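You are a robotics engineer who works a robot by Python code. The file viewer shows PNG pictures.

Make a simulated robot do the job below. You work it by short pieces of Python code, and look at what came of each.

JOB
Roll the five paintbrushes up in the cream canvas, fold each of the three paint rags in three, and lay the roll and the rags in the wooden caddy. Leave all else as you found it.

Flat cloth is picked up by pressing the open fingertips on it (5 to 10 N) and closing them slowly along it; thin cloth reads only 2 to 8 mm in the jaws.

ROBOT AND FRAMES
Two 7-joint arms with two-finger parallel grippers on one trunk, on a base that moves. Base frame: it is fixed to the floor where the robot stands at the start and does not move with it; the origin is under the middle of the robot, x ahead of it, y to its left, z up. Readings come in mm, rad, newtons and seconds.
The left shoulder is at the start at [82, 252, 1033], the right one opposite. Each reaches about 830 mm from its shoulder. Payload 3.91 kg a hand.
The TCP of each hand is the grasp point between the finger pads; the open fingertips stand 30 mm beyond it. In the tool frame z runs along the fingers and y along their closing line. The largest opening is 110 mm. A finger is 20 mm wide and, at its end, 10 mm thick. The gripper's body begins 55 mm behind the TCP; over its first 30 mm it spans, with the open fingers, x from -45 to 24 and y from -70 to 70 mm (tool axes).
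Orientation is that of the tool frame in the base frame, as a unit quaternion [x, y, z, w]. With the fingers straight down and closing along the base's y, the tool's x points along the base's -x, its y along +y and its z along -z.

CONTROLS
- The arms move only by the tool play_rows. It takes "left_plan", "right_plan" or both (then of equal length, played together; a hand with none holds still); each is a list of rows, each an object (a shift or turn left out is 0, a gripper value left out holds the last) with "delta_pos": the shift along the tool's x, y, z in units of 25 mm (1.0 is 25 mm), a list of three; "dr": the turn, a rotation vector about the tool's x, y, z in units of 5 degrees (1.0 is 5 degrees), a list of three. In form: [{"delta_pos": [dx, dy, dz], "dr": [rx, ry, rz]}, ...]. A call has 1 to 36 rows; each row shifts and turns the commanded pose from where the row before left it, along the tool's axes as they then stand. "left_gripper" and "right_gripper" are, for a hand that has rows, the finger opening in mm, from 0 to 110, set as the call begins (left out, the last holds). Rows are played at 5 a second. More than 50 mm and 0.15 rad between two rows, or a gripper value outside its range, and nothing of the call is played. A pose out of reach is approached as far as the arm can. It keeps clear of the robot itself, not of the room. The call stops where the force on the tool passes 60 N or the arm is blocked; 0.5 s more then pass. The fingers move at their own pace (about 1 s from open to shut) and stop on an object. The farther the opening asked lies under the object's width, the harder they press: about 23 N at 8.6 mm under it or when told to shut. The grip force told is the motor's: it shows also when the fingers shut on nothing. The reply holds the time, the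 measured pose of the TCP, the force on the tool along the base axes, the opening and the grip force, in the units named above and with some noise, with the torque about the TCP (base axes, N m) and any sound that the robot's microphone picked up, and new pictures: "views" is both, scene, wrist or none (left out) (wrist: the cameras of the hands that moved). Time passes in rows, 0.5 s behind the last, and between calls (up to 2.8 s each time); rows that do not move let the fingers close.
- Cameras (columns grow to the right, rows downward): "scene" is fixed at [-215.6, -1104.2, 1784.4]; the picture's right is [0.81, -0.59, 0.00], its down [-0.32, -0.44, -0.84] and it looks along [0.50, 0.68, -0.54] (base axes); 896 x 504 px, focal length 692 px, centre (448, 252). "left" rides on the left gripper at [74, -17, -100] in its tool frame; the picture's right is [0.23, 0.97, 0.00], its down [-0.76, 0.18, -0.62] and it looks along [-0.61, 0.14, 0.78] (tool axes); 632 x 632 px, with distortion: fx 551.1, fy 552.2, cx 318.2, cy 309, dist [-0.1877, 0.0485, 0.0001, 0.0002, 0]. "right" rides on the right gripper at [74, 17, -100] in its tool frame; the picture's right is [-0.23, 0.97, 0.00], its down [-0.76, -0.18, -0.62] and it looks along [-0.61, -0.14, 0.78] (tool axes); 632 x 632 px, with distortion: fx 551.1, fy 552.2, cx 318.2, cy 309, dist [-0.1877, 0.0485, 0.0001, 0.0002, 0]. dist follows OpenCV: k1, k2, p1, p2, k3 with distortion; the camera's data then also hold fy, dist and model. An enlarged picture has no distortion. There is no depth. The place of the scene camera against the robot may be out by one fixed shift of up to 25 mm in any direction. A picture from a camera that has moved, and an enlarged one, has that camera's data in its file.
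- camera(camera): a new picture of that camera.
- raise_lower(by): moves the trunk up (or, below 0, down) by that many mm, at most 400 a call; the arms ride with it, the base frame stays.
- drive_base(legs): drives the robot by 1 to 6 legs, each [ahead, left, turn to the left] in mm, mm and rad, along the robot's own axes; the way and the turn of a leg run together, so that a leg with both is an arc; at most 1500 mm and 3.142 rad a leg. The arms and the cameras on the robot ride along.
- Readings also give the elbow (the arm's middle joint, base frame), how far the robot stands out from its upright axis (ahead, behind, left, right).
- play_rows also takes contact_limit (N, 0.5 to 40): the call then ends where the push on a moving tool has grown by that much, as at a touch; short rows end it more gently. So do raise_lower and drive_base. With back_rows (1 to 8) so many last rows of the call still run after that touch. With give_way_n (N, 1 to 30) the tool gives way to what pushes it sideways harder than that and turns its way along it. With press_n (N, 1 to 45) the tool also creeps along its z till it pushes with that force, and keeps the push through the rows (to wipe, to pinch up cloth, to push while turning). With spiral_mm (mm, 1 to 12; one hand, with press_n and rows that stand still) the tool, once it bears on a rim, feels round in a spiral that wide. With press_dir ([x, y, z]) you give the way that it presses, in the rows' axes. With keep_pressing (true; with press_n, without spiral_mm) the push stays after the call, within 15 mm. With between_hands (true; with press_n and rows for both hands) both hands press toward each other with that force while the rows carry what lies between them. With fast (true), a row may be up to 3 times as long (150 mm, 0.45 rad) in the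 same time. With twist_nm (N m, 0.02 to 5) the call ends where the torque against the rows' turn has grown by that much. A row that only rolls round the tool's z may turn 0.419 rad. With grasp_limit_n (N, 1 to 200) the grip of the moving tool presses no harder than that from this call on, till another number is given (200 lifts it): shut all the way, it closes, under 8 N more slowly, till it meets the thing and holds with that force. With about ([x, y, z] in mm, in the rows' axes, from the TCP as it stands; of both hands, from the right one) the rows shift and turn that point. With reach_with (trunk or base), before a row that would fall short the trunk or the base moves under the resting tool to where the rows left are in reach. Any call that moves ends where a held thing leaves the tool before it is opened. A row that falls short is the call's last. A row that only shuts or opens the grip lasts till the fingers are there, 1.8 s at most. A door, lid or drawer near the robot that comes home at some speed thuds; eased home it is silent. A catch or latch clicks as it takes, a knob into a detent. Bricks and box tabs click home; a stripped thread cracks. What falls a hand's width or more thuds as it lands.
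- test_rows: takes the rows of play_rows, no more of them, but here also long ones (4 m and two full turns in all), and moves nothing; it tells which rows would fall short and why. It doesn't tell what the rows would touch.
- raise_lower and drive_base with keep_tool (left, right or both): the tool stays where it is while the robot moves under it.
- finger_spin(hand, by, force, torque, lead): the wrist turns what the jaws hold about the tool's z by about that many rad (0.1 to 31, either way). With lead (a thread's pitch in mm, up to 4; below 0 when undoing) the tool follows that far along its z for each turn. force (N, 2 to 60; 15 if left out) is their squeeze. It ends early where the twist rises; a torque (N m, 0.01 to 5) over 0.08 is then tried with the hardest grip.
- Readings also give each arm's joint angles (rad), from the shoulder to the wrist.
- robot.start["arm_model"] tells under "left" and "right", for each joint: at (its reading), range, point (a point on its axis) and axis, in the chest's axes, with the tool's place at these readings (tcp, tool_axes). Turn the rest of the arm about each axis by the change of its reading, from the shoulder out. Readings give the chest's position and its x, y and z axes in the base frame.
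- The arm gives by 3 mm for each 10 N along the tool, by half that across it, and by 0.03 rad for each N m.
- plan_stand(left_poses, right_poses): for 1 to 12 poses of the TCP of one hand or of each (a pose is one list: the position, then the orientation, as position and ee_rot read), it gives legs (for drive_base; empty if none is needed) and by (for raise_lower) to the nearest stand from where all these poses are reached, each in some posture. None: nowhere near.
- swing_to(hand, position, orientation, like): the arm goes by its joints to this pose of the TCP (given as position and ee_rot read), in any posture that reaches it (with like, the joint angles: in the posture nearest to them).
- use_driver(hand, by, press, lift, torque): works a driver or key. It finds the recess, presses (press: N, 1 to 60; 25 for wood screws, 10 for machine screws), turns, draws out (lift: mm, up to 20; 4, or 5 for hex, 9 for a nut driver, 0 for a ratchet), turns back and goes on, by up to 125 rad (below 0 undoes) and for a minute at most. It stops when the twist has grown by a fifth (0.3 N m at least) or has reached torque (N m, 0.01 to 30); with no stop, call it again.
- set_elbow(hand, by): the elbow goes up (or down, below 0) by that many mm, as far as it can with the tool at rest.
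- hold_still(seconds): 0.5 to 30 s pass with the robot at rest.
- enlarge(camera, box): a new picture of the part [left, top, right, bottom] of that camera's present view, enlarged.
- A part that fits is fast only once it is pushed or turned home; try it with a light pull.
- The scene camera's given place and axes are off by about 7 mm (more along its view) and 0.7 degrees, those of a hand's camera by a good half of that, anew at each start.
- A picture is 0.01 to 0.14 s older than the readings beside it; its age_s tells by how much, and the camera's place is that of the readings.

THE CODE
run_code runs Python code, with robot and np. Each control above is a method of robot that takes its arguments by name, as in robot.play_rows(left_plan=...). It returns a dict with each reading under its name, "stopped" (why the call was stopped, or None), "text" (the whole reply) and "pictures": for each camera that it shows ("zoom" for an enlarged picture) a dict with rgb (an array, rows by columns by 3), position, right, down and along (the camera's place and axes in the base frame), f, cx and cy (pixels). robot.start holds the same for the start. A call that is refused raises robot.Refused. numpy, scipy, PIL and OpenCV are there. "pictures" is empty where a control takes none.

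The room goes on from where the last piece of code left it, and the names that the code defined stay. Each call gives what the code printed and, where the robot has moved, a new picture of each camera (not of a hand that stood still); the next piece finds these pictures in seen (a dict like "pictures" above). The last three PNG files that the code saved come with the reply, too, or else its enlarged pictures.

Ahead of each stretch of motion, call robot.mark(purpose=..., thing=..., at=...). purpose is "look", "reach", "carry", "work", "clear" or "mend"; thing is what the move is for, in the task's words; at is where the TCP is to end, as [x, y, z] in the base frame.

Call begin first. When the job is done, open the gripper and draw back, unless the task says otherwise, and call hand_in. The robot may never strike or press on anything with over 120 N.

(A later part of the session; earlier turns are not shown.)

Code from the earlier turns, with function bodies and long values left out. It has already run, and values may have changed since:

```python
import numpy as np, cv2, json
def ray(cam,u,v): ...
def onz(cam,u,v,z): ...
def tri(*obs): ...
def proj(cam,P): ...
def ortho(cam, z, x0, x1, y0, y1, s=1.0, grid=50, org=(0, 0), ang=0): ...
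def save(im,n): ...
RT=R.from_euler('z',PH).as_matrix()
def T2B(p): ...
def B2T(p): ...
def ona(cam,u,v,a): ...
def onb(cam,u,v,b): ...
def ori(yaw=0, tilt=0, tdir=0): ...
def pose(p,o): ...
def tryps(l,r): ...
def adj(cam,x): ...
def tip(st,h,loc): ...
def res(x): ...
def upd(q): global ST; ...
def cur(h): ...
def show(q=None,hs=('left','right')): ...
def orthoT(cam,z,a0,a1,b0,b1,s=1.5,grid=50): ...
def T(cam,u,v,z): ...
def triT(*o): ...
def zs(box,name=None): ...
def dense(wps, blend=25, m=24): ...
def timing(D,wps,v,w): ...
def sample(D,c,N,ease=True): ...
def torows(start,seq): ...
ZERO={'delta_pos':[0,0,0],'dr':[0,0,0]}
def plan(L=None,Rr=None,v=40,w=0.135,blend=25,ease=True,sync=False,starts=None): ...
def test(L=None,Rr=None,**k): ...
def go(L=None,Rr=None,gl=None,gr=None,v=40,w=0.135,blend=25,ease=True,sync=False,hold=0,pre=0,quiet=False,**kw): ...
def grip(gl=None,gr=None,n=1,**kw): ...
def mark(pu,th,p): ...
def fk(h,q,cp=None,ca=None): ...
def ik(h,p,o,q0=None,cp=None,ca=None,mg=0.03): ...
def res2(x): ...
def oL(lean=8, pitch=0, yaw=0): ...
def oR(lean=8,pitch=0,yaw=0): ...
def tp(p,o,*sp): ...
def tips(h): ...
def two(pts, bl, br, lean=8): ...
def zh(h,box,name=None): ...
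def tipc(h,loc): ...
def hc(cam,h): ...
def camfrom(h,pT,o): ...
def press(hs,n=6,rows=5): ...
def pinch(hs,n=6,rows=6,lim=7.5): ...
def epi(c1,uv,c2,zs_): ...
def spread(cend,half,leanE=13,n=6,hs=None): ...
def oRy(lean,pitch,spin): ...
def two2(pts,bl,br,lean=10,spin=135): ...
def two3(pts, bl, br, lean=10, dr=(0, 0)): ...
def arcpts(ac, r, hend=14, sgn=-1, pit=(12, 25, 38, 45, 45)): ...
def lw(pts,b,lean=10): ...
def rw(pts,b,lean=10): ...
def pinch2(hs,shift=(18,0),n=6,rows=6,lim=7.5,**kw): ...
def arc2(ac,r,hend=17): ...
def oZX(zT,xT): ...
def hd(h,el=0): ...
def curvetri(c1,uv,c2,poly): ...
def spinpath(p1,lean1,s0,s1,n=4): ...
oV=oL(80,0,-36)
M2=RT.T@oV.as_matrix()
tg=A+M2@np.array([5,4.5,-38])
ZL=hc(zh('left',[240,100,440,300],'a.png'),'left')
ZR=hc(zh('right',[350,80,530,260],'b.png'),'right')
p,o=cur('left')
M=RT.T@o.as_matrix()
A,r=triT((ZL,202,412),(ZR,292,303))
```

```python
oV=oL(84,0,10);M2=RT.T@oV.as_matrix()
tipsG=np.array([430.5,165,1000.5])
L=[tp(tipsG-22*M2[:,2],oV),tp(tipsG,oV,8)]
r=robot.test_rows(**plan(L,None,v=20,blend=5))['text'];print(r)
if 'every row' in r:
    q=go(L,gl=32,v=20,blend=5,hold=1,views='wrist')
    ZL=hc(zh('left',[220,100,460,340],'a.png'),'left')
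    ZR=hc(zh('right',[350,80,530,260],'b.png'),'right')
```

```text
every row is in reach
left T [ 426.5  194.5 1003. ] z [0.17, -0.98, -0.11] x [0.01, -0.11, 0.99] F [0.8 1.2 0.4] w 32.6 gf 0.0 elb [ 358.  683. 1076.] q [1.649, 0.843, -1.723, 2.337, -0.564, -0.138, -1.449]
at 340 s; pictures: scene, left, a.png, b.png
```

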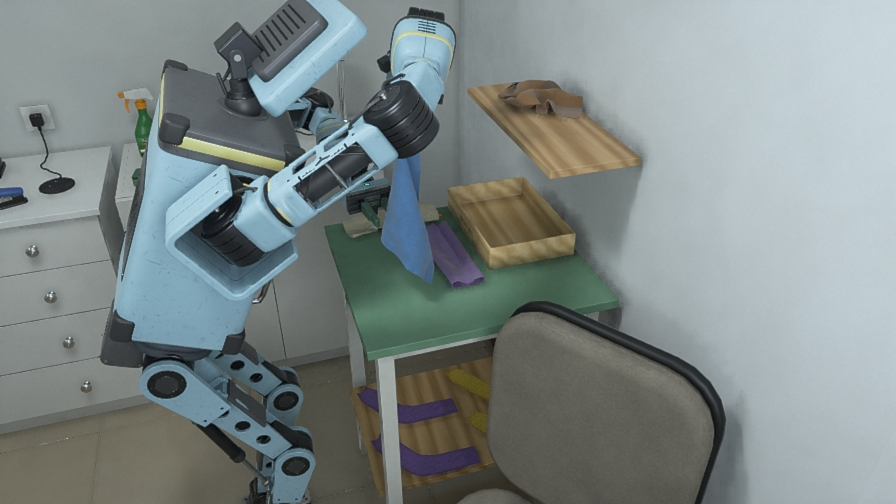

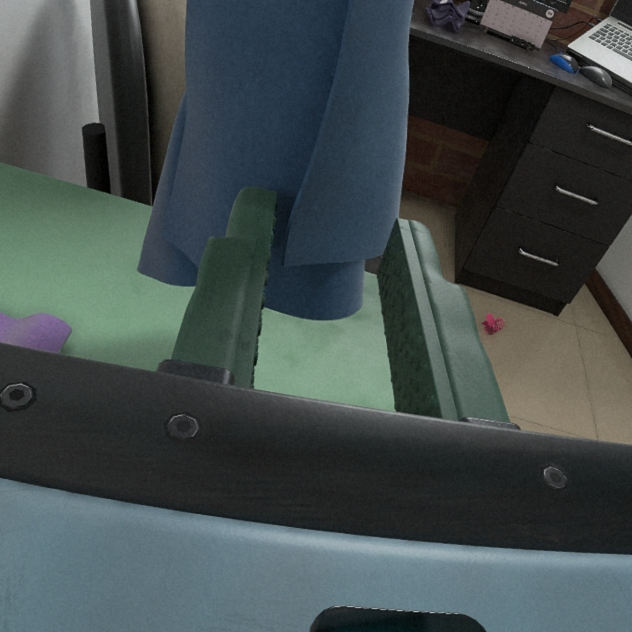

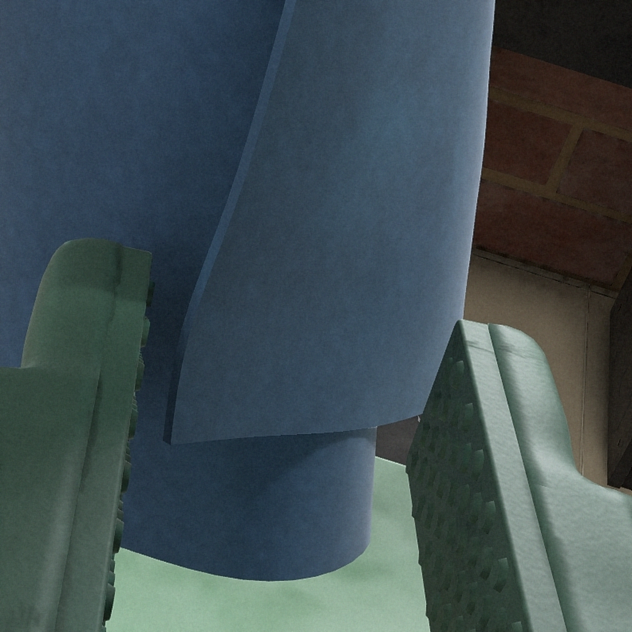

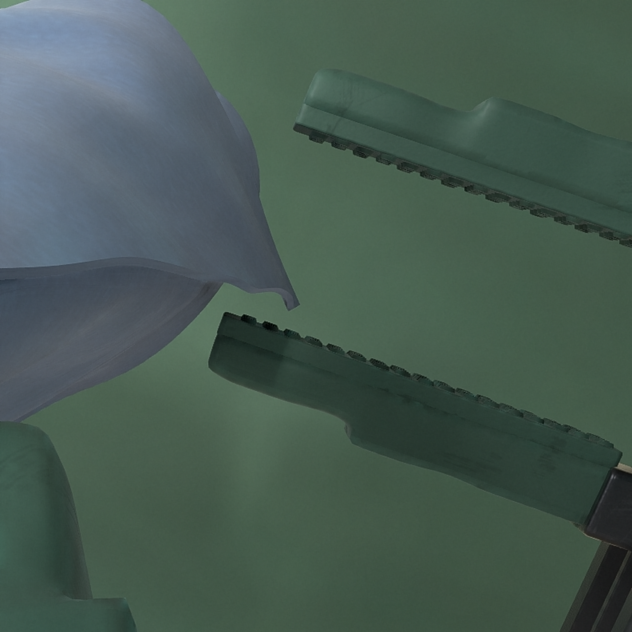

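```python
q=upd(robot.play_rows(left_plan=[{'delta_pos':[0,0,0.14],'dr':[0,0,0]}]+[ZERO]*3,left_gripper=0,grasp_limit_n=20,views='wrist'));show(q,['left'])
ZL=hc(zh('left',[220,100,460,340],'a.png'),'left')
ZR=hc(zh('right',[350,80,530,260],'b.png'),'right')
```

```text
left T [ 426.9  190.8 1003.1] z [0.17, -0.98, -0.11] x [0.02, -0.11, 0.99] F [0.6 1.4 0.4] w 2.0 gf 22.6 elb [ 362.  679. 1076.] q [1.658, 0.829, -1.731, 2.335, -0.559, -0.155, -1.449]
at 342 s; pictures: scene, left, a.png, b.png
```

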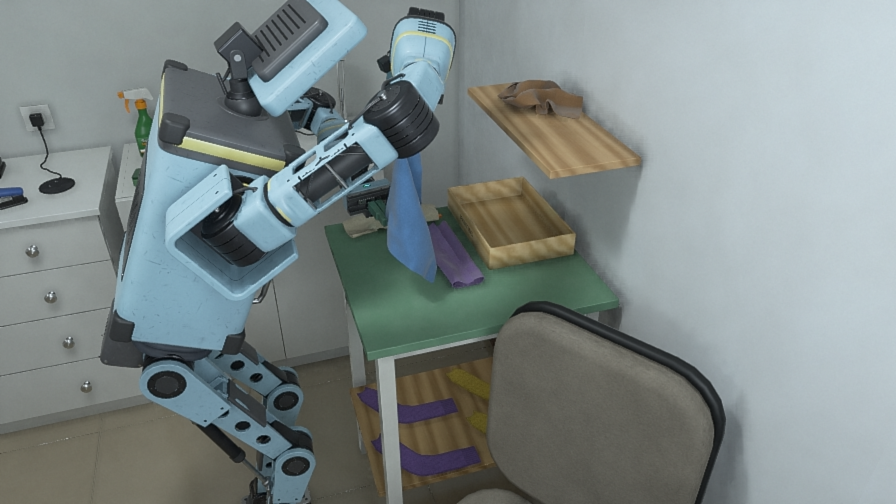

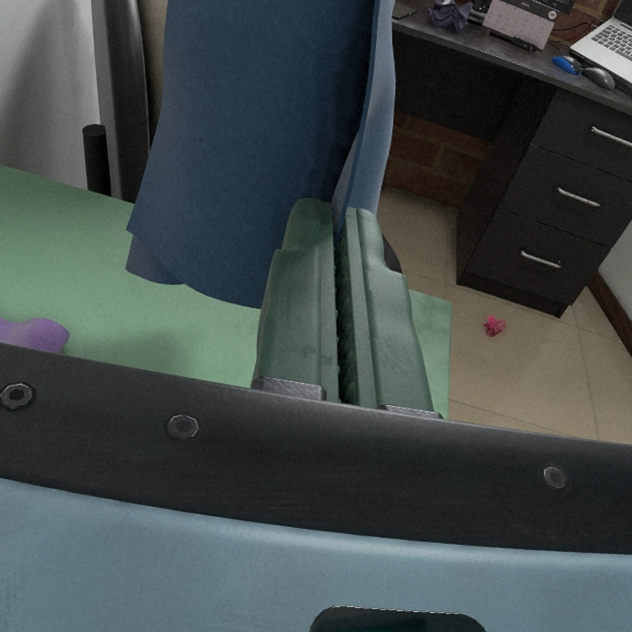

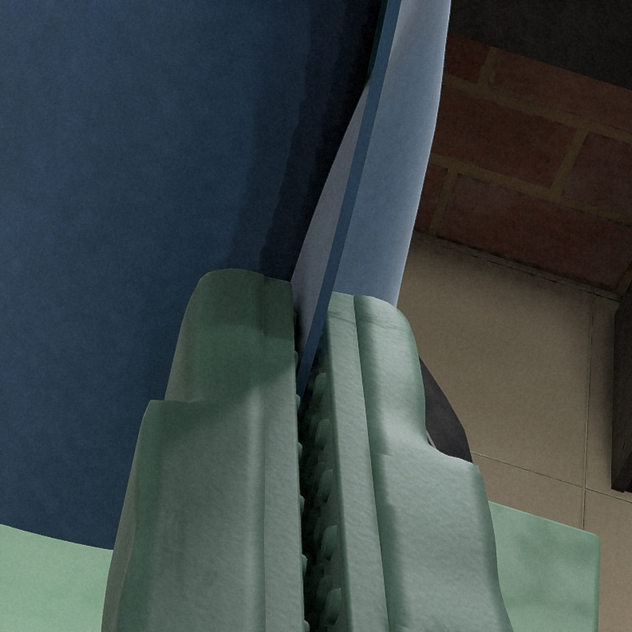

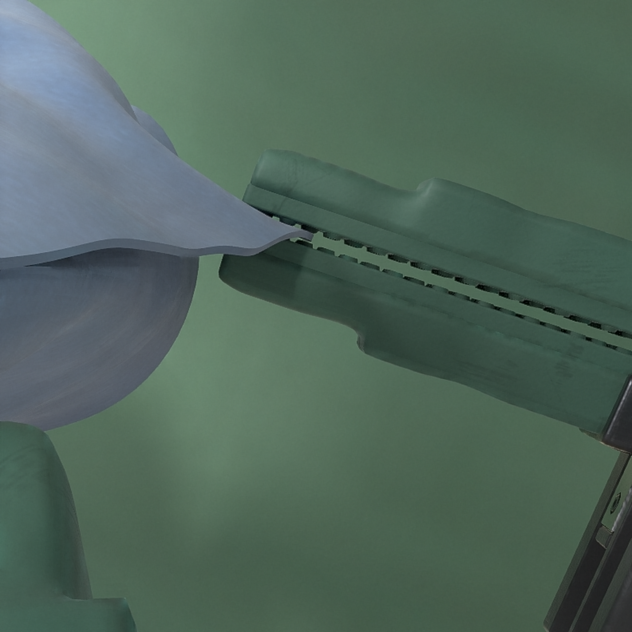

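```python
print(np.linalg.norm(tips('left')-tips('right')))
L,Rr=spread([425,266,1130],106,leanE=12)
r=robot.test_rows(**plan(L,Rr,v=30,w=0.12,sync=True))['text'];print(r)
if 'every row' in r:
    mark('work','blue rag: spread by its top edge',L[-1][0])
    q=go(L,Rr,sync=True,v=30,w=0.12,hold=4,views='wrist')
    CL=hc(q['pictures']['left'],'left');CR=hc(q['pictures']['right'],'right')
    ZS=zs([330,130,490,290],'c.png')
    print(tips('left'),tips('right'))
```

```text
205.32717687022395
every row is in reach
left T [ 425.1  378.9 1155.6] z [0.0, -0.21, -0.98] x [0.0, -0.98, 0.21] F [ 0.5  0.4 -0.1] w 2.0 gf 22.2 elb [ 278.  690. 1348.] q [2.943, 0.867, -2.049, 2.196, -0.845, 1.299, -0.429]
right T [ 425.3  154.1 1162.9] z [-0.0, 0.21, -0.98] x [0.0, 0.98, 0.21] F [ 0.   0.  -0.6] w 2.0 gf 22.5 elb [ 374. -190. 1347.] q [2.653, 0.522, -1.681, 2.049, -0.939, 1.307, -0.094]
[ 425.15  372.53 1126.27] [ 425.27  160.5  1133.58]
at 348 s; pictures: scene, right, left, c.png
```

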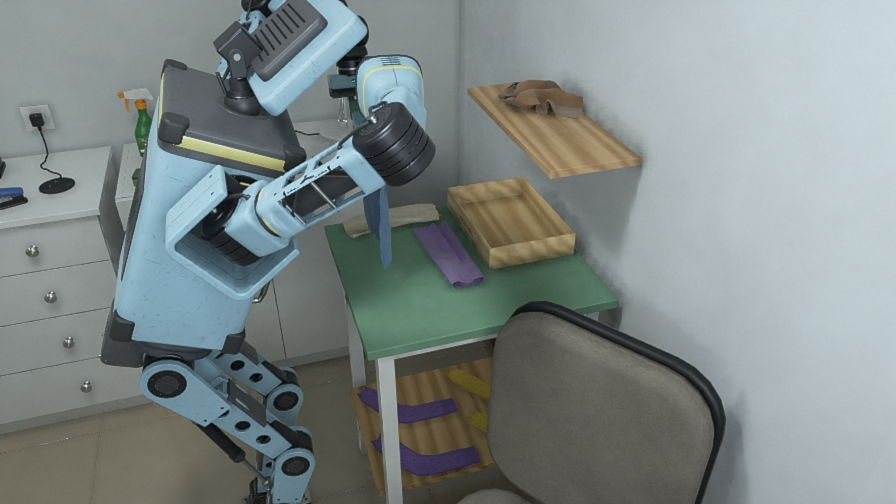

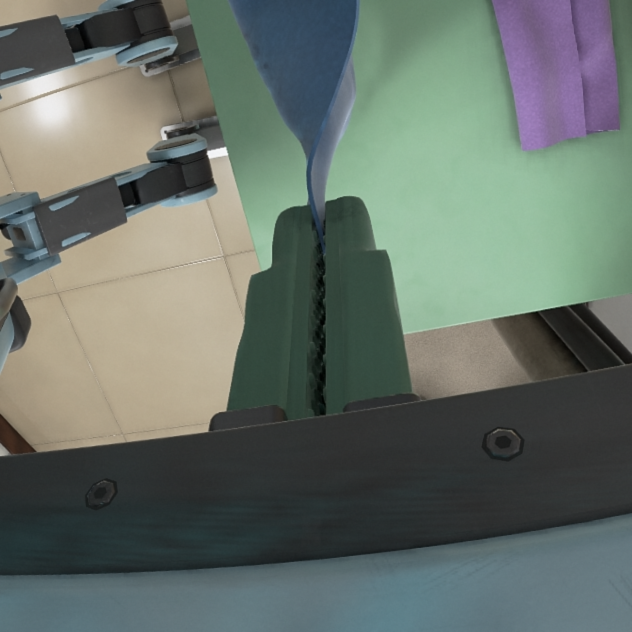

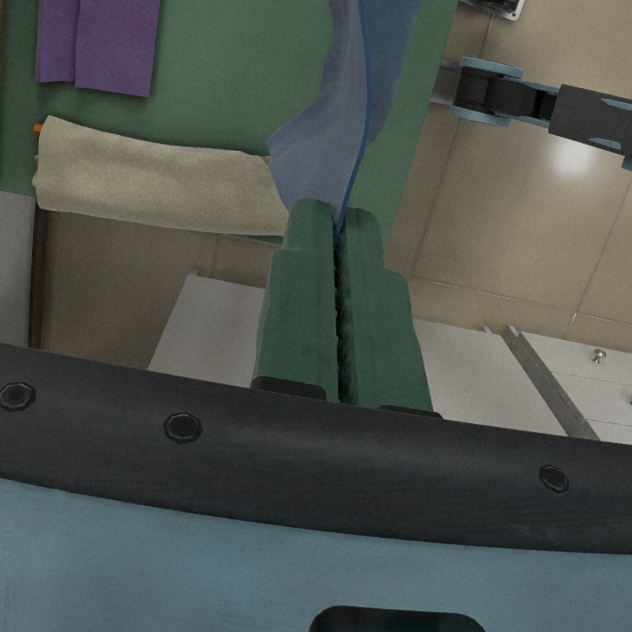

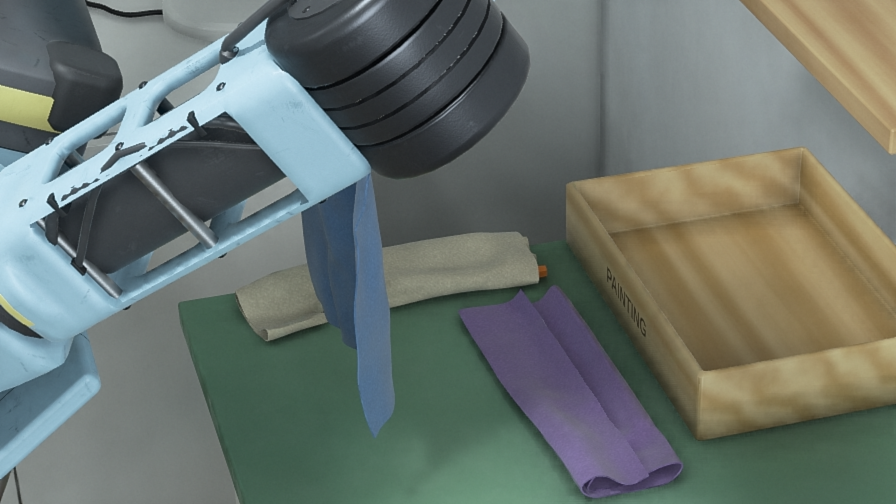

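```python
for b in (115,125,135,145): print(onb(ZS,376,436,b).round(),end=' ')
print()
for z in (880,890,900,910): print(T(CL,268,140,z),proj(ZS,T2B(T(CL,268,140,z)))[0].round())
for uv in [(326,215),(352,130),(356,70)]: print(uv,[T(CR,*uv,z).tolist() for z in (890,905)])
```

```text
[416. 115. 919.] [418. 125. 912.] [420. 135. 905.] [423. 145. 898.] 
[449.  392.2 880. ] [334. 283.]
[448.8 390.6 890. ] [334. 273.]
[448.7 388.9 900. ] [334. 264.]
[448.5 387.2 910. ] [333. 254.]
(326, 215) [[400.4, 95.7, 890.0], [402.1, 100.0, 905.0]]
(352, 130) [[431.2, 151.3, 890.0], [431.6, 153.4, 905.0]]
(356, 70) [[442.0, 189.7, 890.0], [442.0, 190.4, 905.0]]
at 348 s; pictures: none, as the robot has not moved
```

```python
a0=408
pts=[(a0-12,226,0),(a0+47,170,4),(a0+122,122,10),(a0+172,98,12),(a0+186,84,12)]
L=lw(pts,378);Rr=rw([(p[0],p[1]-3,p[2]) for p in pts],153)
r=robot.test_rows(**plan(L,Rr,v=22,sync=True))['text'];print(r)
if 'every row' in r:
    mark('work','blue rag: lay flat',L[-1][0])
    q=go(L,Rr,sync=True,v=22,hold=1,views='wrist')
    CL=hc(q['pictures']['left'],'left');CR=hc(q['pictures']['right'],'right')
    ZS=zs([340,200,520,320],'c.png')
```

```text
every row is in reach
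left T [587.9 383.  943.3] z [0.2, -0.18, -0.96] x [-0.04, -0.98, 0.17] F [0.6 0.5 0.1] w 2.0 gf 22.6 elb [ 386.  661. 1221.] q [2.267, 0.749, -2.037, 1.897, -1.573, 0.997, -0.466]
right T [587.5 147.  944.9] z [0.2, 0.17, -0.96] x [-0.04, 0.99, 0.16] F [-0.1  0.5 -0.1] w 2.0 gf 22.8 elb [ 441. -151. 1242.] q [2.288, 0.387, -2.047, 1.782, -1.546, 0.955, -0.213]
at 353 s; pictures: scene, right, left, c.png
```

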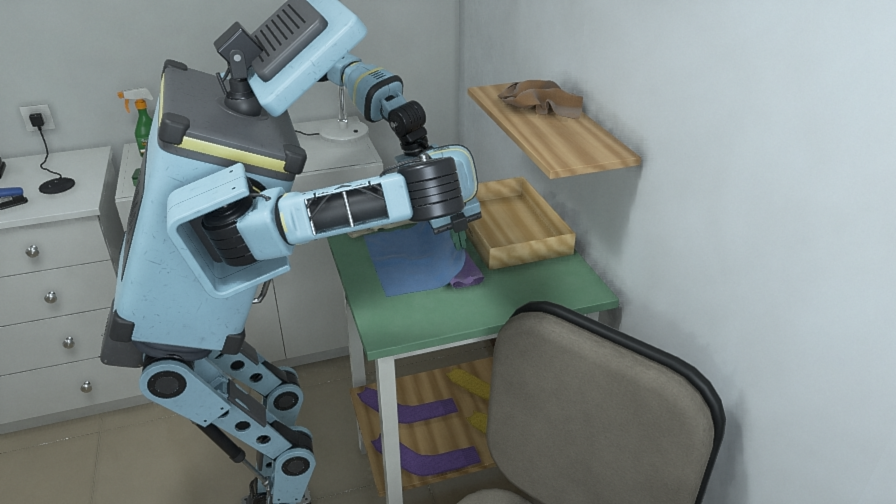

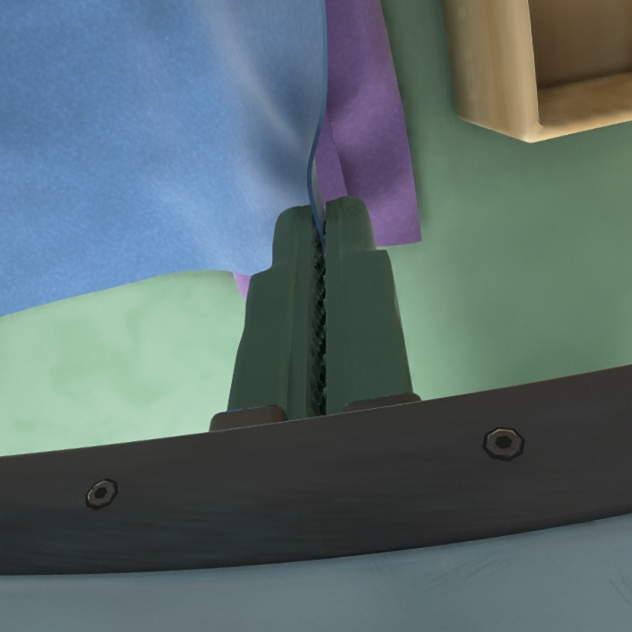

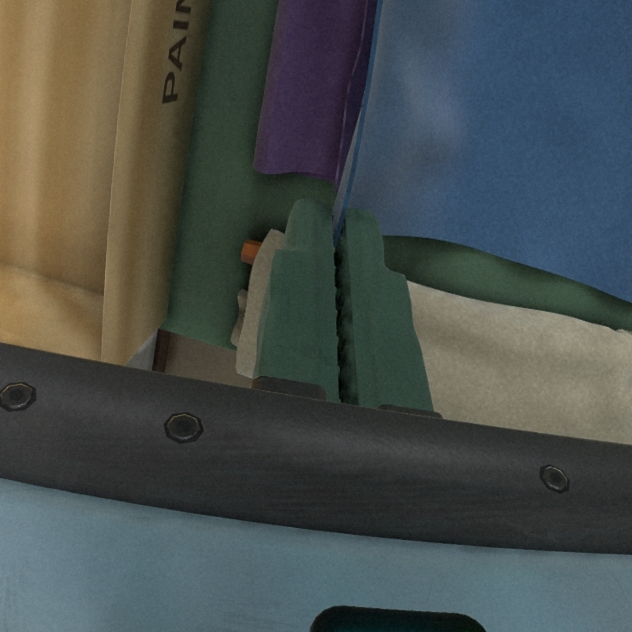

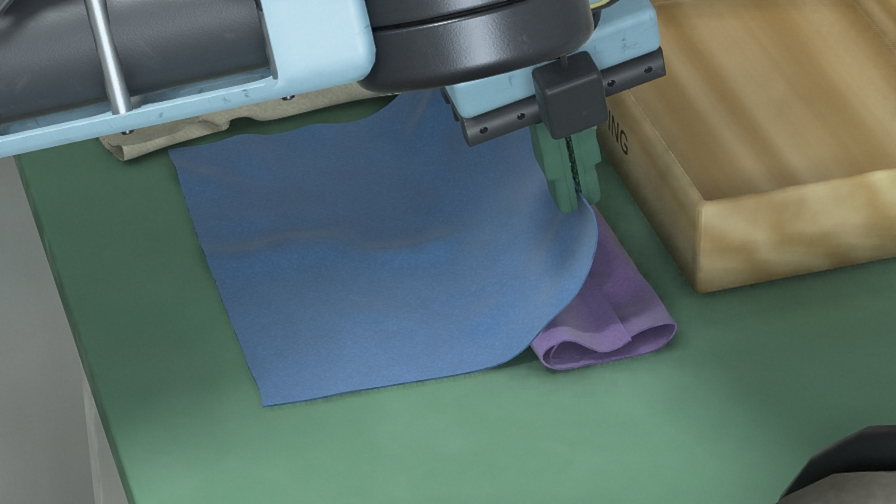

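```python
print([T(ZS,u,v,835).tolist() for u,v in [(170,150),(217,280),(263,406),(400,383),(480,370)]])
hem=np.array([onb(ZS,u,v,118) for u,v in [(263,406),(400,383),(480,370),(515,358),(545,328),(578,290),(596,245),(595,215),(580,192)]]);print(hem.round(),np.linalg.norm(np.diff(hem,axis=0),axis=1).sum())
print([T(CL,u,v,831).tolist() for u,v in [(631,305),(560,278),(480,250)]],[T(CR,u,v,836).tolist() for u,v in [(0,317),(100,290),(180,270)]])
print(tips('left'),tips('right'))
```

```text
[[421.9, 398.2, 835.0], [417.1, 252.4, 835.0], [413.2, 128.4, 835.0], [488.3, 126.3, 835.0], [532.9, 124.8, 835.0]]
[[411. 118. 843.]
 [486. 118. 841.]
 [531. 118. 840.]
 [551. 118. 844.]
 [567. 118. 860.]
 [586. 118. 881.]
 [595. 118. 908.]
 [594. 118. 927.]
 [586. 118. 943.]] 257.2055936267236
[[463.5, 400.5, 831.0], [499.0, 398.1, 831.0], [536.1, 396.2, 831.0]] [[454.5, 127.7, 836.0], [501.8, 126.0, 836.0], [537.4, 124.4, 836.0]]
[593.86 377.65 914.39] [593.58 152.06 915.97]
at 353 s; pictures: none, as the robot has not moved
```

```python
aL,aR=422,414
L=lw([(aL+174,71,12)]+arcpts(aL+167,66,hend=17,pit=(12,25,36,42,42))[1:],382)
Rr=rw([(aR+174,69,12)]+arcpts(aR+166,64,hend=17,pit=(12,25,36,42,42))[1:],156)
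r=robot.test_rows(**plan(L,Rr,v=14,w=0.12,blend=8,sync=True))['text'];print(r)
if 'every row' in r:
    mark('work','blue rag: fold first third',L[-1][0])
    q=go(L,Rr,sync=True,v=14,w=0.12,blend=8,hold=1,views='wrist')
    CL=hc(q['pictures']['left'],'left');CR=hc(q['pictures']['right'],'right')
    ZS=zs([340,200,520,320],'c.png');print(tips('left'),tips('right'))
```

```text
every row is in reach
left T [505.  386.8 869.9] z [0.66, -0.17, -0.73] x [-0.12, -0.98, 0.13] F [ 0.3  0.9 -0.2] w 2.0 gf 21.9 elb [ 331.  712. 1095.] q [1.716, 0.97, -1.88, 2.382, -2.862, 1.173, 0.115]
right T [498.9 150.8 874.5] z [0.66, 0.17, -0.73] x [-0.11, 0.98, 0.13] F [-0.6  0.3 -0.3] w 2.0 gf 23.5 elb [ 457. -126. 1183.] q [2.114, 0.302, -2.232, 2.253, -2.677, 1.292, 0.709]
[524.84 381.64 848.02] [518.72 155.95 852.59]
at 355 s; pictures: scene, right, left, c.png
```

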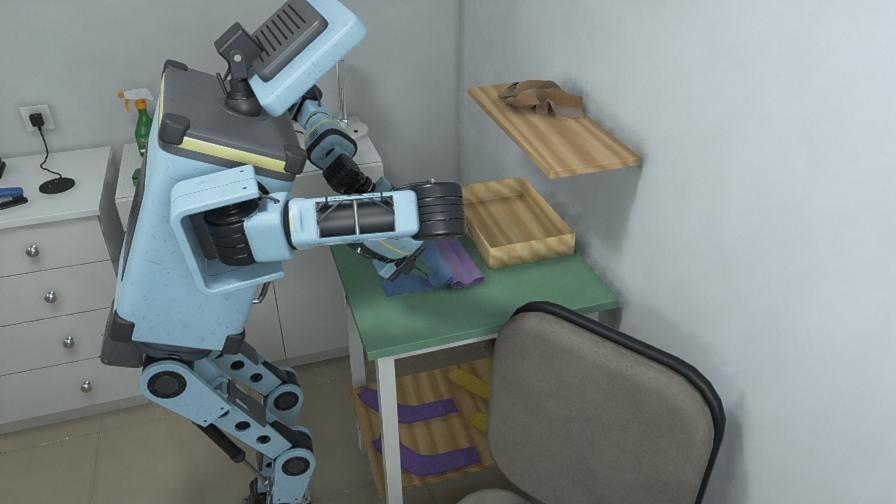

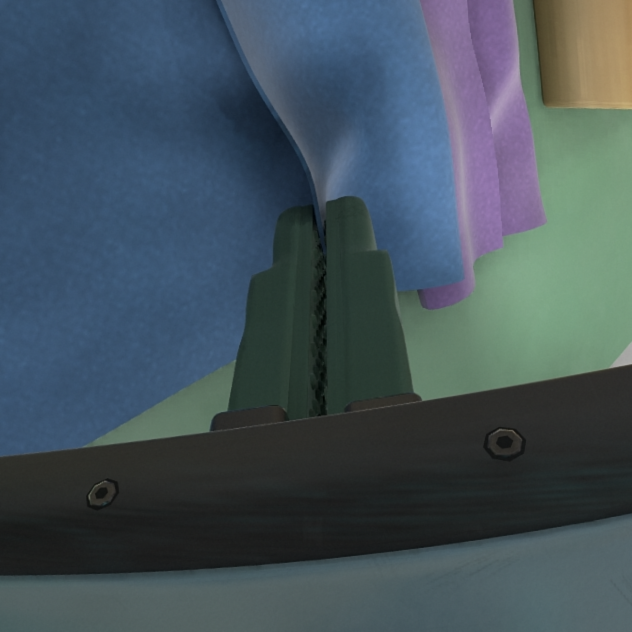

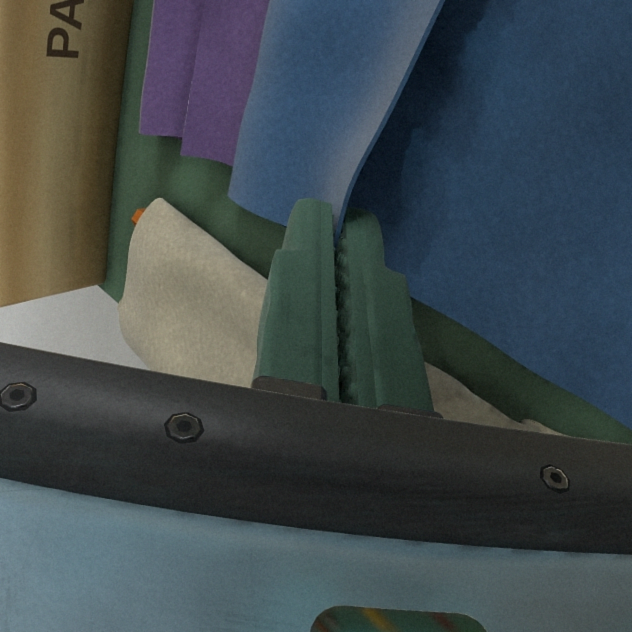

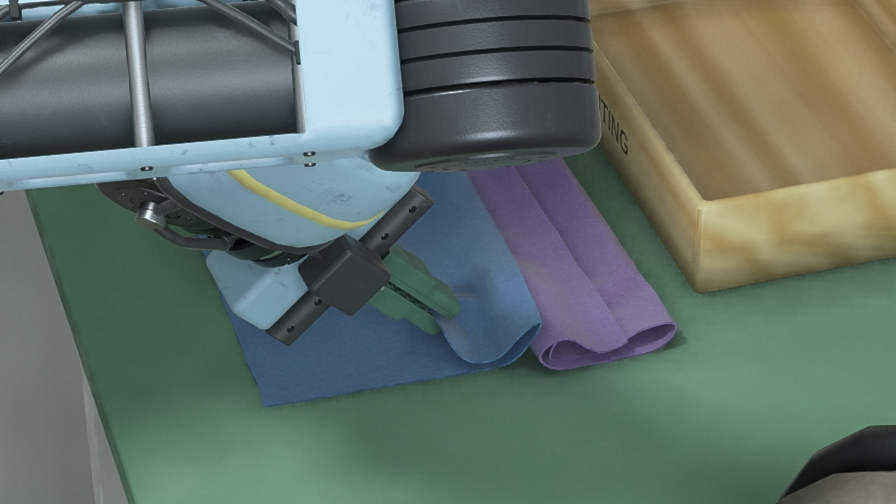

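```python
mark('clear','blue rag',[480,382,880])
L=lw([(aL+103,19,42),(aL+82,29,38)],382);Rr=rw([(aR+104,19,42),(aR+82,29,38)],156)
q=go(L,Rr,gl=16,gr=16,sync=True,v=14,pre=1,quiet=True)
L=lw([(aL+48,46,18)],383)+lw([(aL+16,35,0)],383,8);Rr=rw([(aR+48,46,18)],148)+rw([(aR+16,35,0)],142,8)
r=robot.test_rows(**plan(L,Rr,v=25,sync=True))['text'];print(r)
mark('reach','blue rag free edge',L[-1][0])
q=go(L,Rr,gl=44,gr=44,sync=True,v=25,hold=1,views='wrist')
CL=hc(q['pictures']['left'],'left');CR=hc(q['pictures']['right'],'right')
ZS=zs([340,200,520,320],'c.png')
```

```text
every row is in reach
left T [437.6 385.8 896. ] z [0.0, -0.14, -0.99] x [-0.0, -0.99, 0.14] F [ 0.5  0.4 -0.1] w 43.9 gf 0.1 elb [ 351.  703. 1141.] q [1.908, 0.93, -1.768, 2.288, -1.758, 1.271, -0.202]
right T [431.  137.7 900.4] z [0.0, 0.14, -0.99] x [-0.0, 0.99, 0.14] F [ 0.1  0.  -0.3] w 43.9 gf 0.0 elb [ 439. -162. 1230.] q [2.246, 0.421, -2.096, 2.183, -1.639, 0.96, 0.15]
at 358 s; pictures: scene, right, left, c.png
```

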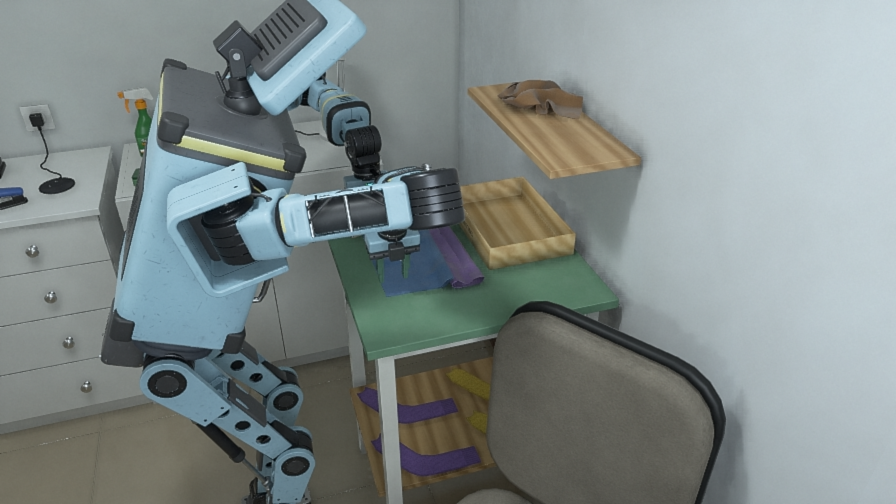

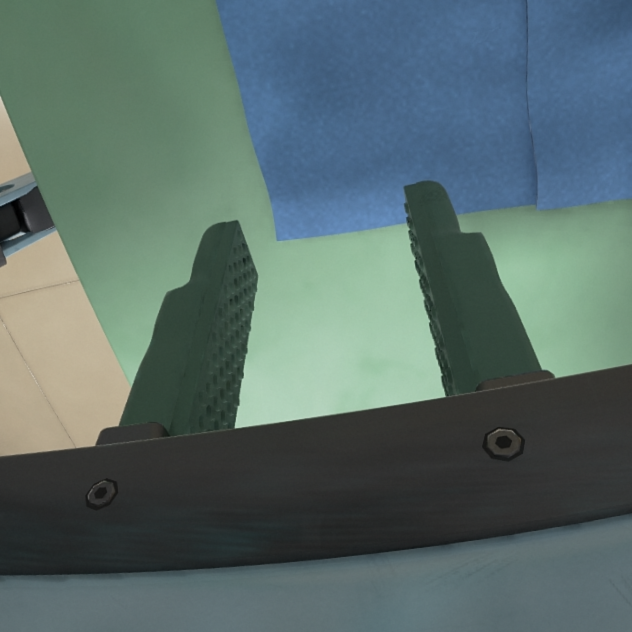

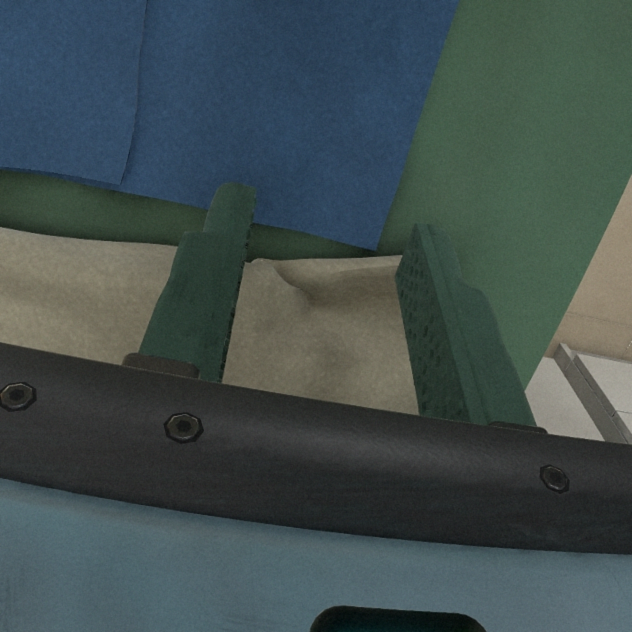

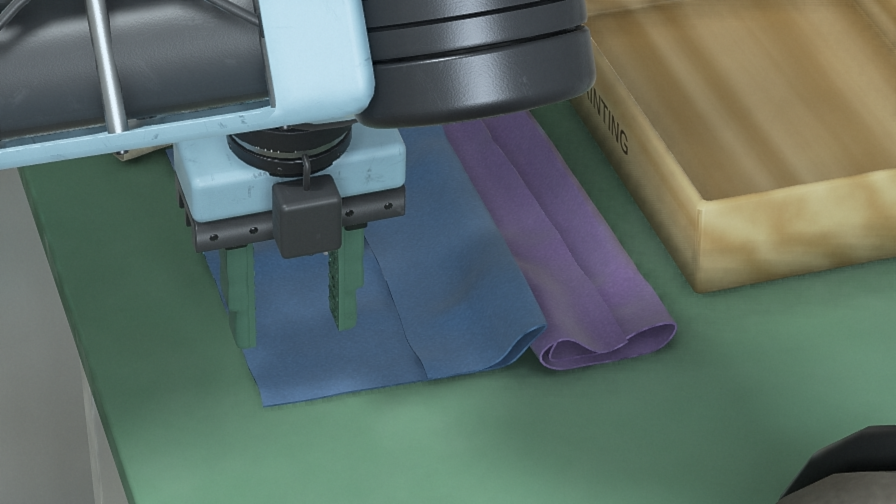

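```python
e2L=[T(CL,u,v,831) for u,v in [(377,250),(415,130),(459,0)]];e1L=[T(CL,u,v,833) for u,v in [(121,185),(137,100),(148,0)]]
e2R=[T(CR,u,v,836) for u,v in [(276,240),(247,130),(216,0)]];e1R=[T(CR,u,v,838) for u,v in [(537,209),(527,100),(527,0)]]
print(np.array(e2L),np.array(e1L),np.array(e2R),np.array(e1R),sep='\n')
aL=e2L[0][0];aR=e2R[0][0]
L=lw([(aL+16,4,0)],e2L[0][1]-16,8);Rr=rw([(aR+16,4,0)],e2R[0][1]+16,8)
q=go(L,Rr,sync=True,v=16,quiet=True)
press(['left','right'],6,3)
q=pinch2(['left','right'],rows=7,views='wrist')
CL=hc(q['pictures']['left'],'left');CR=hc(q['pictures']['right'],'right')
ZS=zs([360,240,490,310],'c.png')
```

```text
[[415.3 398.4 831. ]
 [414.5 355.6 831. ]
 [412.6 314.9 831. ]]
[[503.7 392.  833. ]
 [500.7 363.8 833. ]
 [500.7 334.3 833. ]]
[[409.6 128.8 836. ]
 [410.3 167.2 836. ]
 [411.8 206.7 836. ]]
[[497.9 123.  838. ]
 [496.9 159.4 838. ]
 [499.7 188.4 838. ]]
left T [431.9 386.7 860.8] z [-0.0, -0.14, -0.99] x [0.0, -0.99, 0.14] F [-0.1  2.   6.3] w 43.9 gf 0.1 elb [ 352.  701. 1125.] q [1.861, 0.92, -1.829, 2.271, -1.848, 1.211, -0.18]
right T [424.6 141.3 864.8] z [0.01, 0.14, -0.99] x [0.01, 0.99, 0.14] F [-0.4 -1.   5.4] w 43.9 gf 0.1 elb [ 447. -151. 1208.] q [2.187, 0.382, -2.147, 2.166, -1.747, 0.922, 0.225]
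[array([431.9, 382.5, 831.1]), array([424.8, 145.4, 835.1])]
left T [449.1 386.6 860.9] z [0.0, -0.14, -0.99] x [0.0, -0.99, 0.14] F [-0.3  0.3  4.9] w 2.7 gf 14.8 elb [ 356.  698. 1125.] q [1.861, 0.904, -1.813, 2.215, -1.819, 1.208, -0.229]
right T [443.2 142.1 864.9] z [0.01, 0.14, -0.99] x [0.0, 0.99, 0.14] F [-0.1  0.7  6.1] w 2.7 gf 14.5 elb [ 447. -153. 1206.] q [2.182, 0.391, -2.138, 2.108, -1.705, 0.918, 0.147]
[array([449.2, 382.3, 831.2]), array([443.3, 146.5, 835.2])]
at 363 s; pictures: scene, right, left, c.png
```

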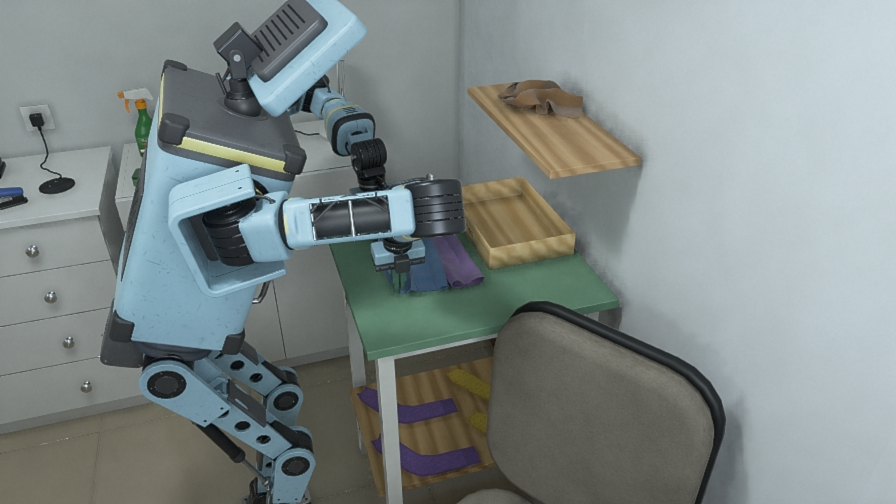

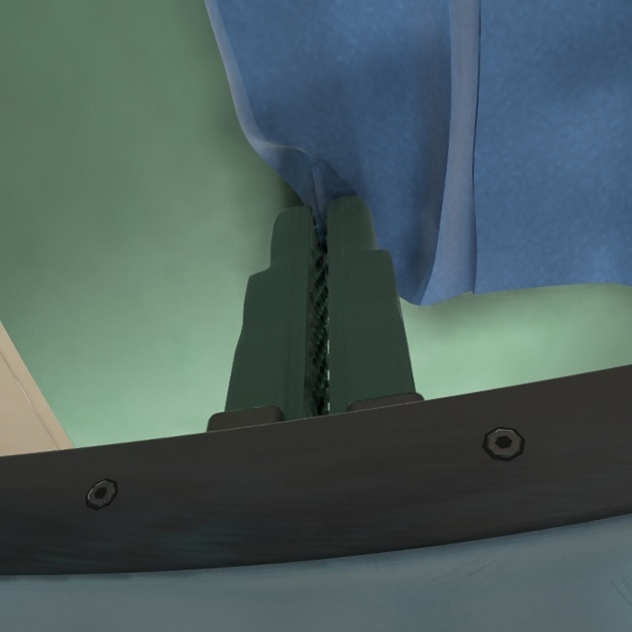

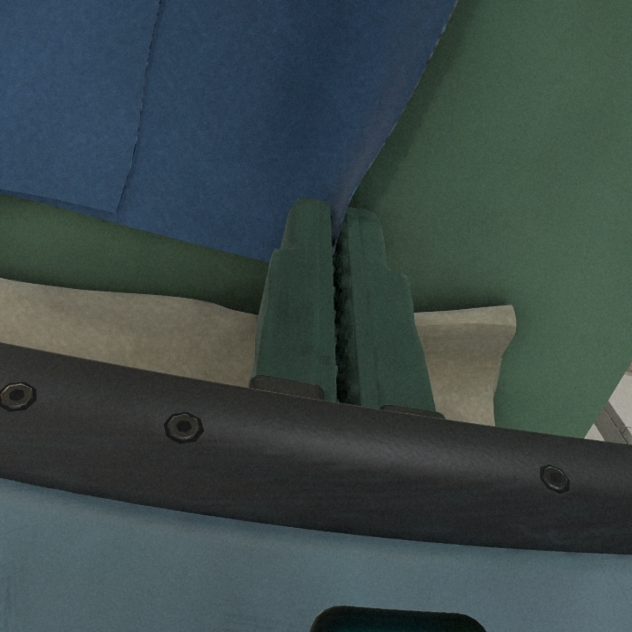

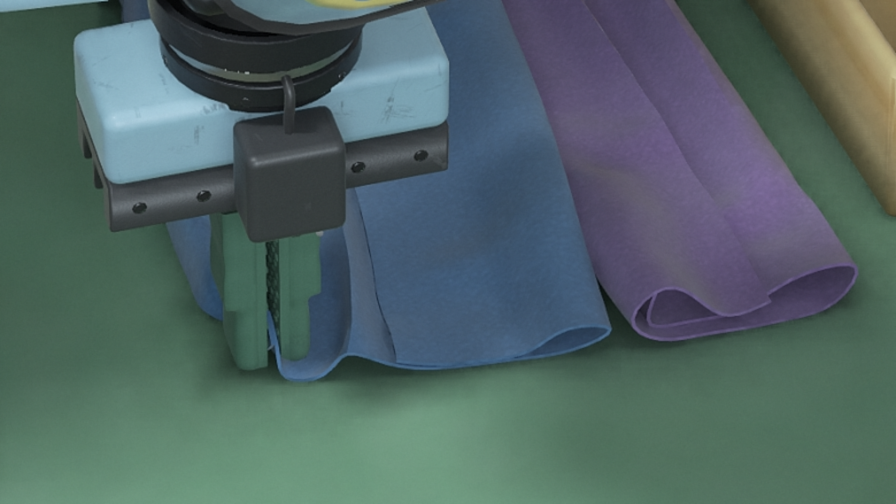

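```python
print([T(CL,u,v,833).tolist() for u,v in [(116,213),(142,100),(162,0)]],[T(CR,u,v,838).tolist() for u,v in [(475,293),(477,150),(480,0)]])
print([onb(ZS,u,v,124).round().tolist() for u,v in [(268,312),(283,375),(310,378),(347,353),(396,364),(520,360),(610,330),(640,330)]])
q=grip(0,0,2,grasp_limit_n=20)
Z=zs([380,210,480,300],'c.png')
```

```text
[[506.2, 387.4, 833.0], [501.9, 356.6, 833.0], [500.1, 332.9, 833.0]] [[480.9, 120.7, 838.0], [485.6, 161.3, 838.0], [490.9, 196.2, 838.0]]
[[443.0, 124.0, 867.0], [447.0, 124.0, 841.0], [456.0, 124.0, 838.0], [469.0, 124.0, 845.0], [485.0, 124.0, 837.0], [527.0, 124.0, 830.0], [559.0, 124.0, 835.0], [569.0, 124.0, 833.0]]
left T [449.1 386.4 860.9] z [-0.0, -0.14, -0.99] x [-0.0, -0.99, 0.14] F [-0.1  1.   4.6] w 2.4 gf 23.4 elb [ 356.  697. 1125.] q [1.862, 0.902, -1.813, 2.213, -1.817, 1.211, -0.229]
right T [443.1 142.2 864.9] z [0.01, 0.14, -0.99] x [0.0, 0.99, 0.14] F [0.  0.9 6.2] w 2.7 gf 23.0 elb [ 447. -152. 1206.] q [2.183, 0.387, -2.138, 2.108, -1.707, 0.922, 0.148]
at 364 s; pictures: scene, c.png
```

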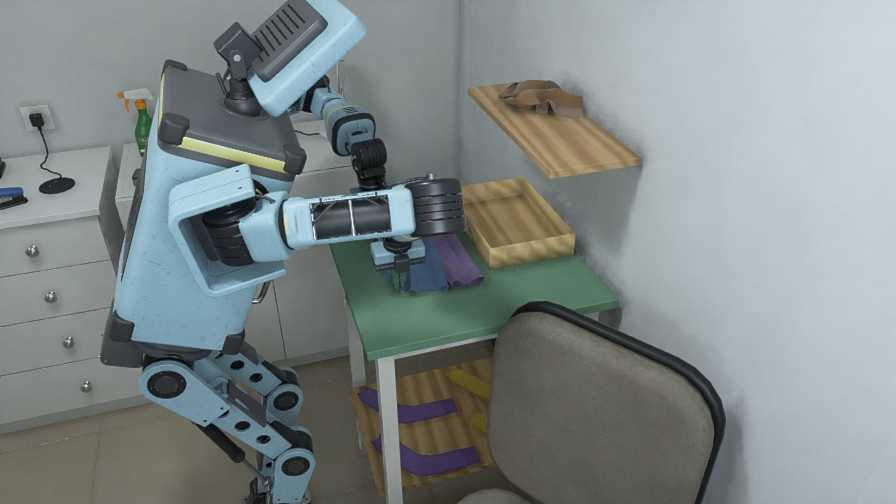

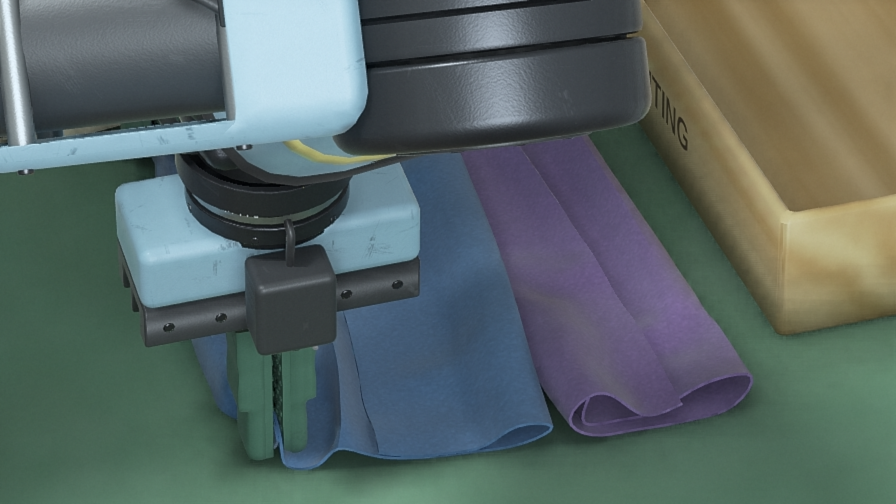

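```python
def arc3(ac,r,hend=19):
    th_end=np.degrees(np.arccos(hend/r));out=[]
    for th,p in zip((-42,-15,12,42,th_end),(3,0,-10,-22,-30)):
        out.append((ac+r*np.sin(np.radians(th)),r*np.cos(np.radians(th)),p))
    return out
L=lw(arc3(498,60),380,8);Rr=rw(arc3(474,54),142,8)
r=robot.test_rows(**plan(L,Rr,v=14,blend=6,sync=True))['text'];print(r)
if 'every row' in r:
    mark('work','blue rag: fold last third',L[-1][0])
    q=go(L,Rr,sync=True,v=14,blend=6,hold=1,views='wrist')
    CL=hc(q['pictures']['left'],'left');CR=hc(q['pictures']['right'],'right')
    ZS=zs([380,220,490,305],'c.png')
```

```text
every row is in reach
left T [570.1 384.4 872.6] z [-0.5, -0.14, -0.86] x [0.08, -0.99, 0.12] F [ 0.2 -0.9 -0.1] w 2.4 gf 23.3 elb [ 428.  596. 1110.] q [1.824, 0.525, -1.691, 1.271, -1.189, 1.621, -0.81]
right T [538.8 137.2 876.1] z [-0.5, 0.14, -0.85] x [0.07, 0.99, 0.12] F [ 0.4  0.8 -0.5] w 2.7 gf 22.9 elb [ 458. -118. 1146.] q [1.969, 0.29, -1.939, 1.318, -0.958, 1.4, -0.658]
at 367 s; pictures: scene, right, left, c.png
```

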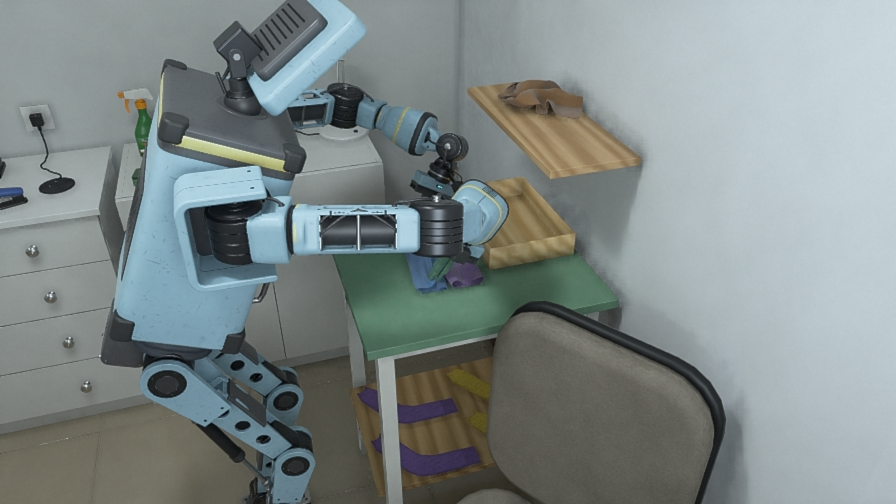

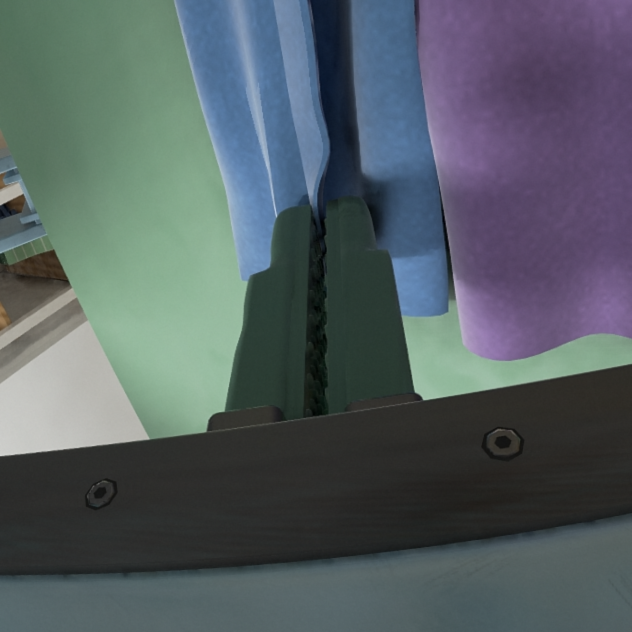

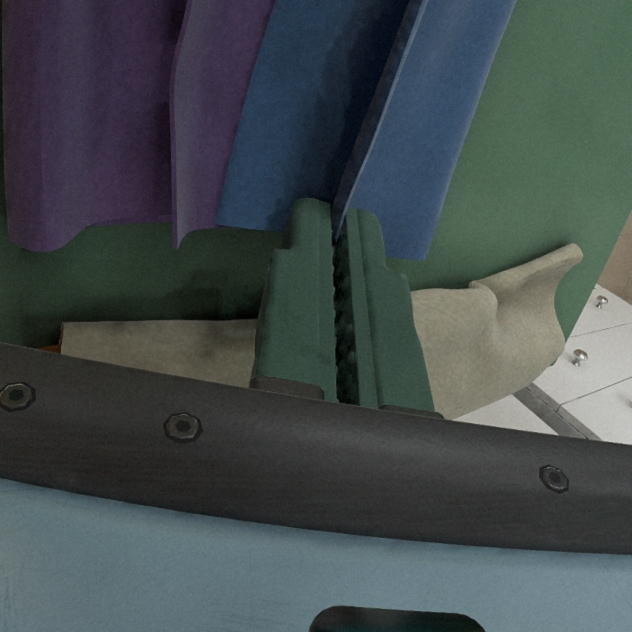

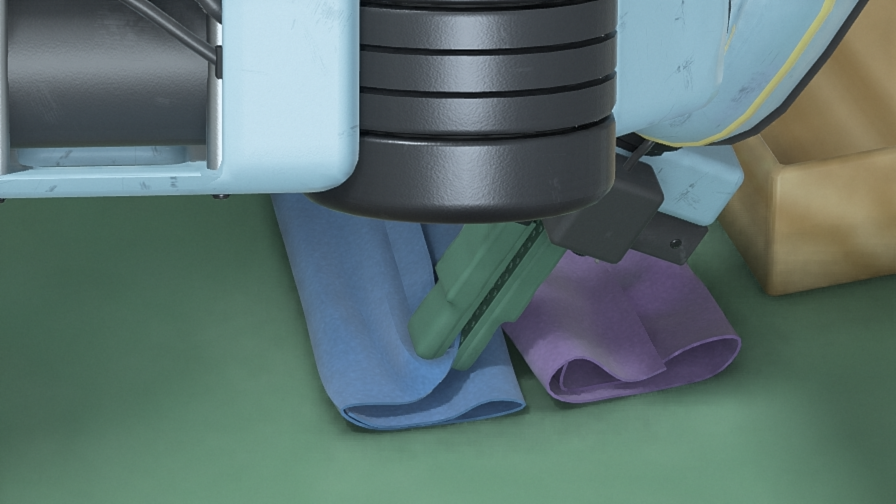

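```python
Z=zs([410,270,460,300],'c.png')
print([onb(ZS,u,v,122).round().tolist() for u,v in [(340,408),(365,430),(440,425),(525,406),(400,403),(440,385),(458,345)]])
print([T(ZS,u,v,836).round().tolist() for u,v in [(365,430),(440,425),(500,415)]])
print([T(CL,u,v,z).round().tolist() for u,v,z in [(428,260,838),(517,0,838),(217,225,842),(275,0,842)]],[T(CR,u,v,z).round().tolist() for u,v,z in [(240,280,843),(175,0,843),(448,312,842),(415,0,845)]])
```

```text
[[483.0, 122.0, 846.0], [493.0, 122.0, 833.0], [523.0, 122.0, 829.0], [557.0, 122.0, 831.0], [507.0, 122.0, 843.0], [523.0, 122.0, 848.0], [530.0, 122.0, 865.0]]
[[492.0, 118.0, 836.0], [520.0, 113.0, 836.0], [544.0, 112.0, 836.0]]
[[503.0, 395.0, 838.0], [502.0, 308.0, 838.0], [586.0, 379.0, 842.0], [581.0, 326.0, 842.0]] [[476.0, 118.0, 843.0], [487.0, 209.0, 843.0], [552.0, 114.0, 842.0], [557.0, 194.0, 845.0]]
at 367 s; pictures: c.png
```

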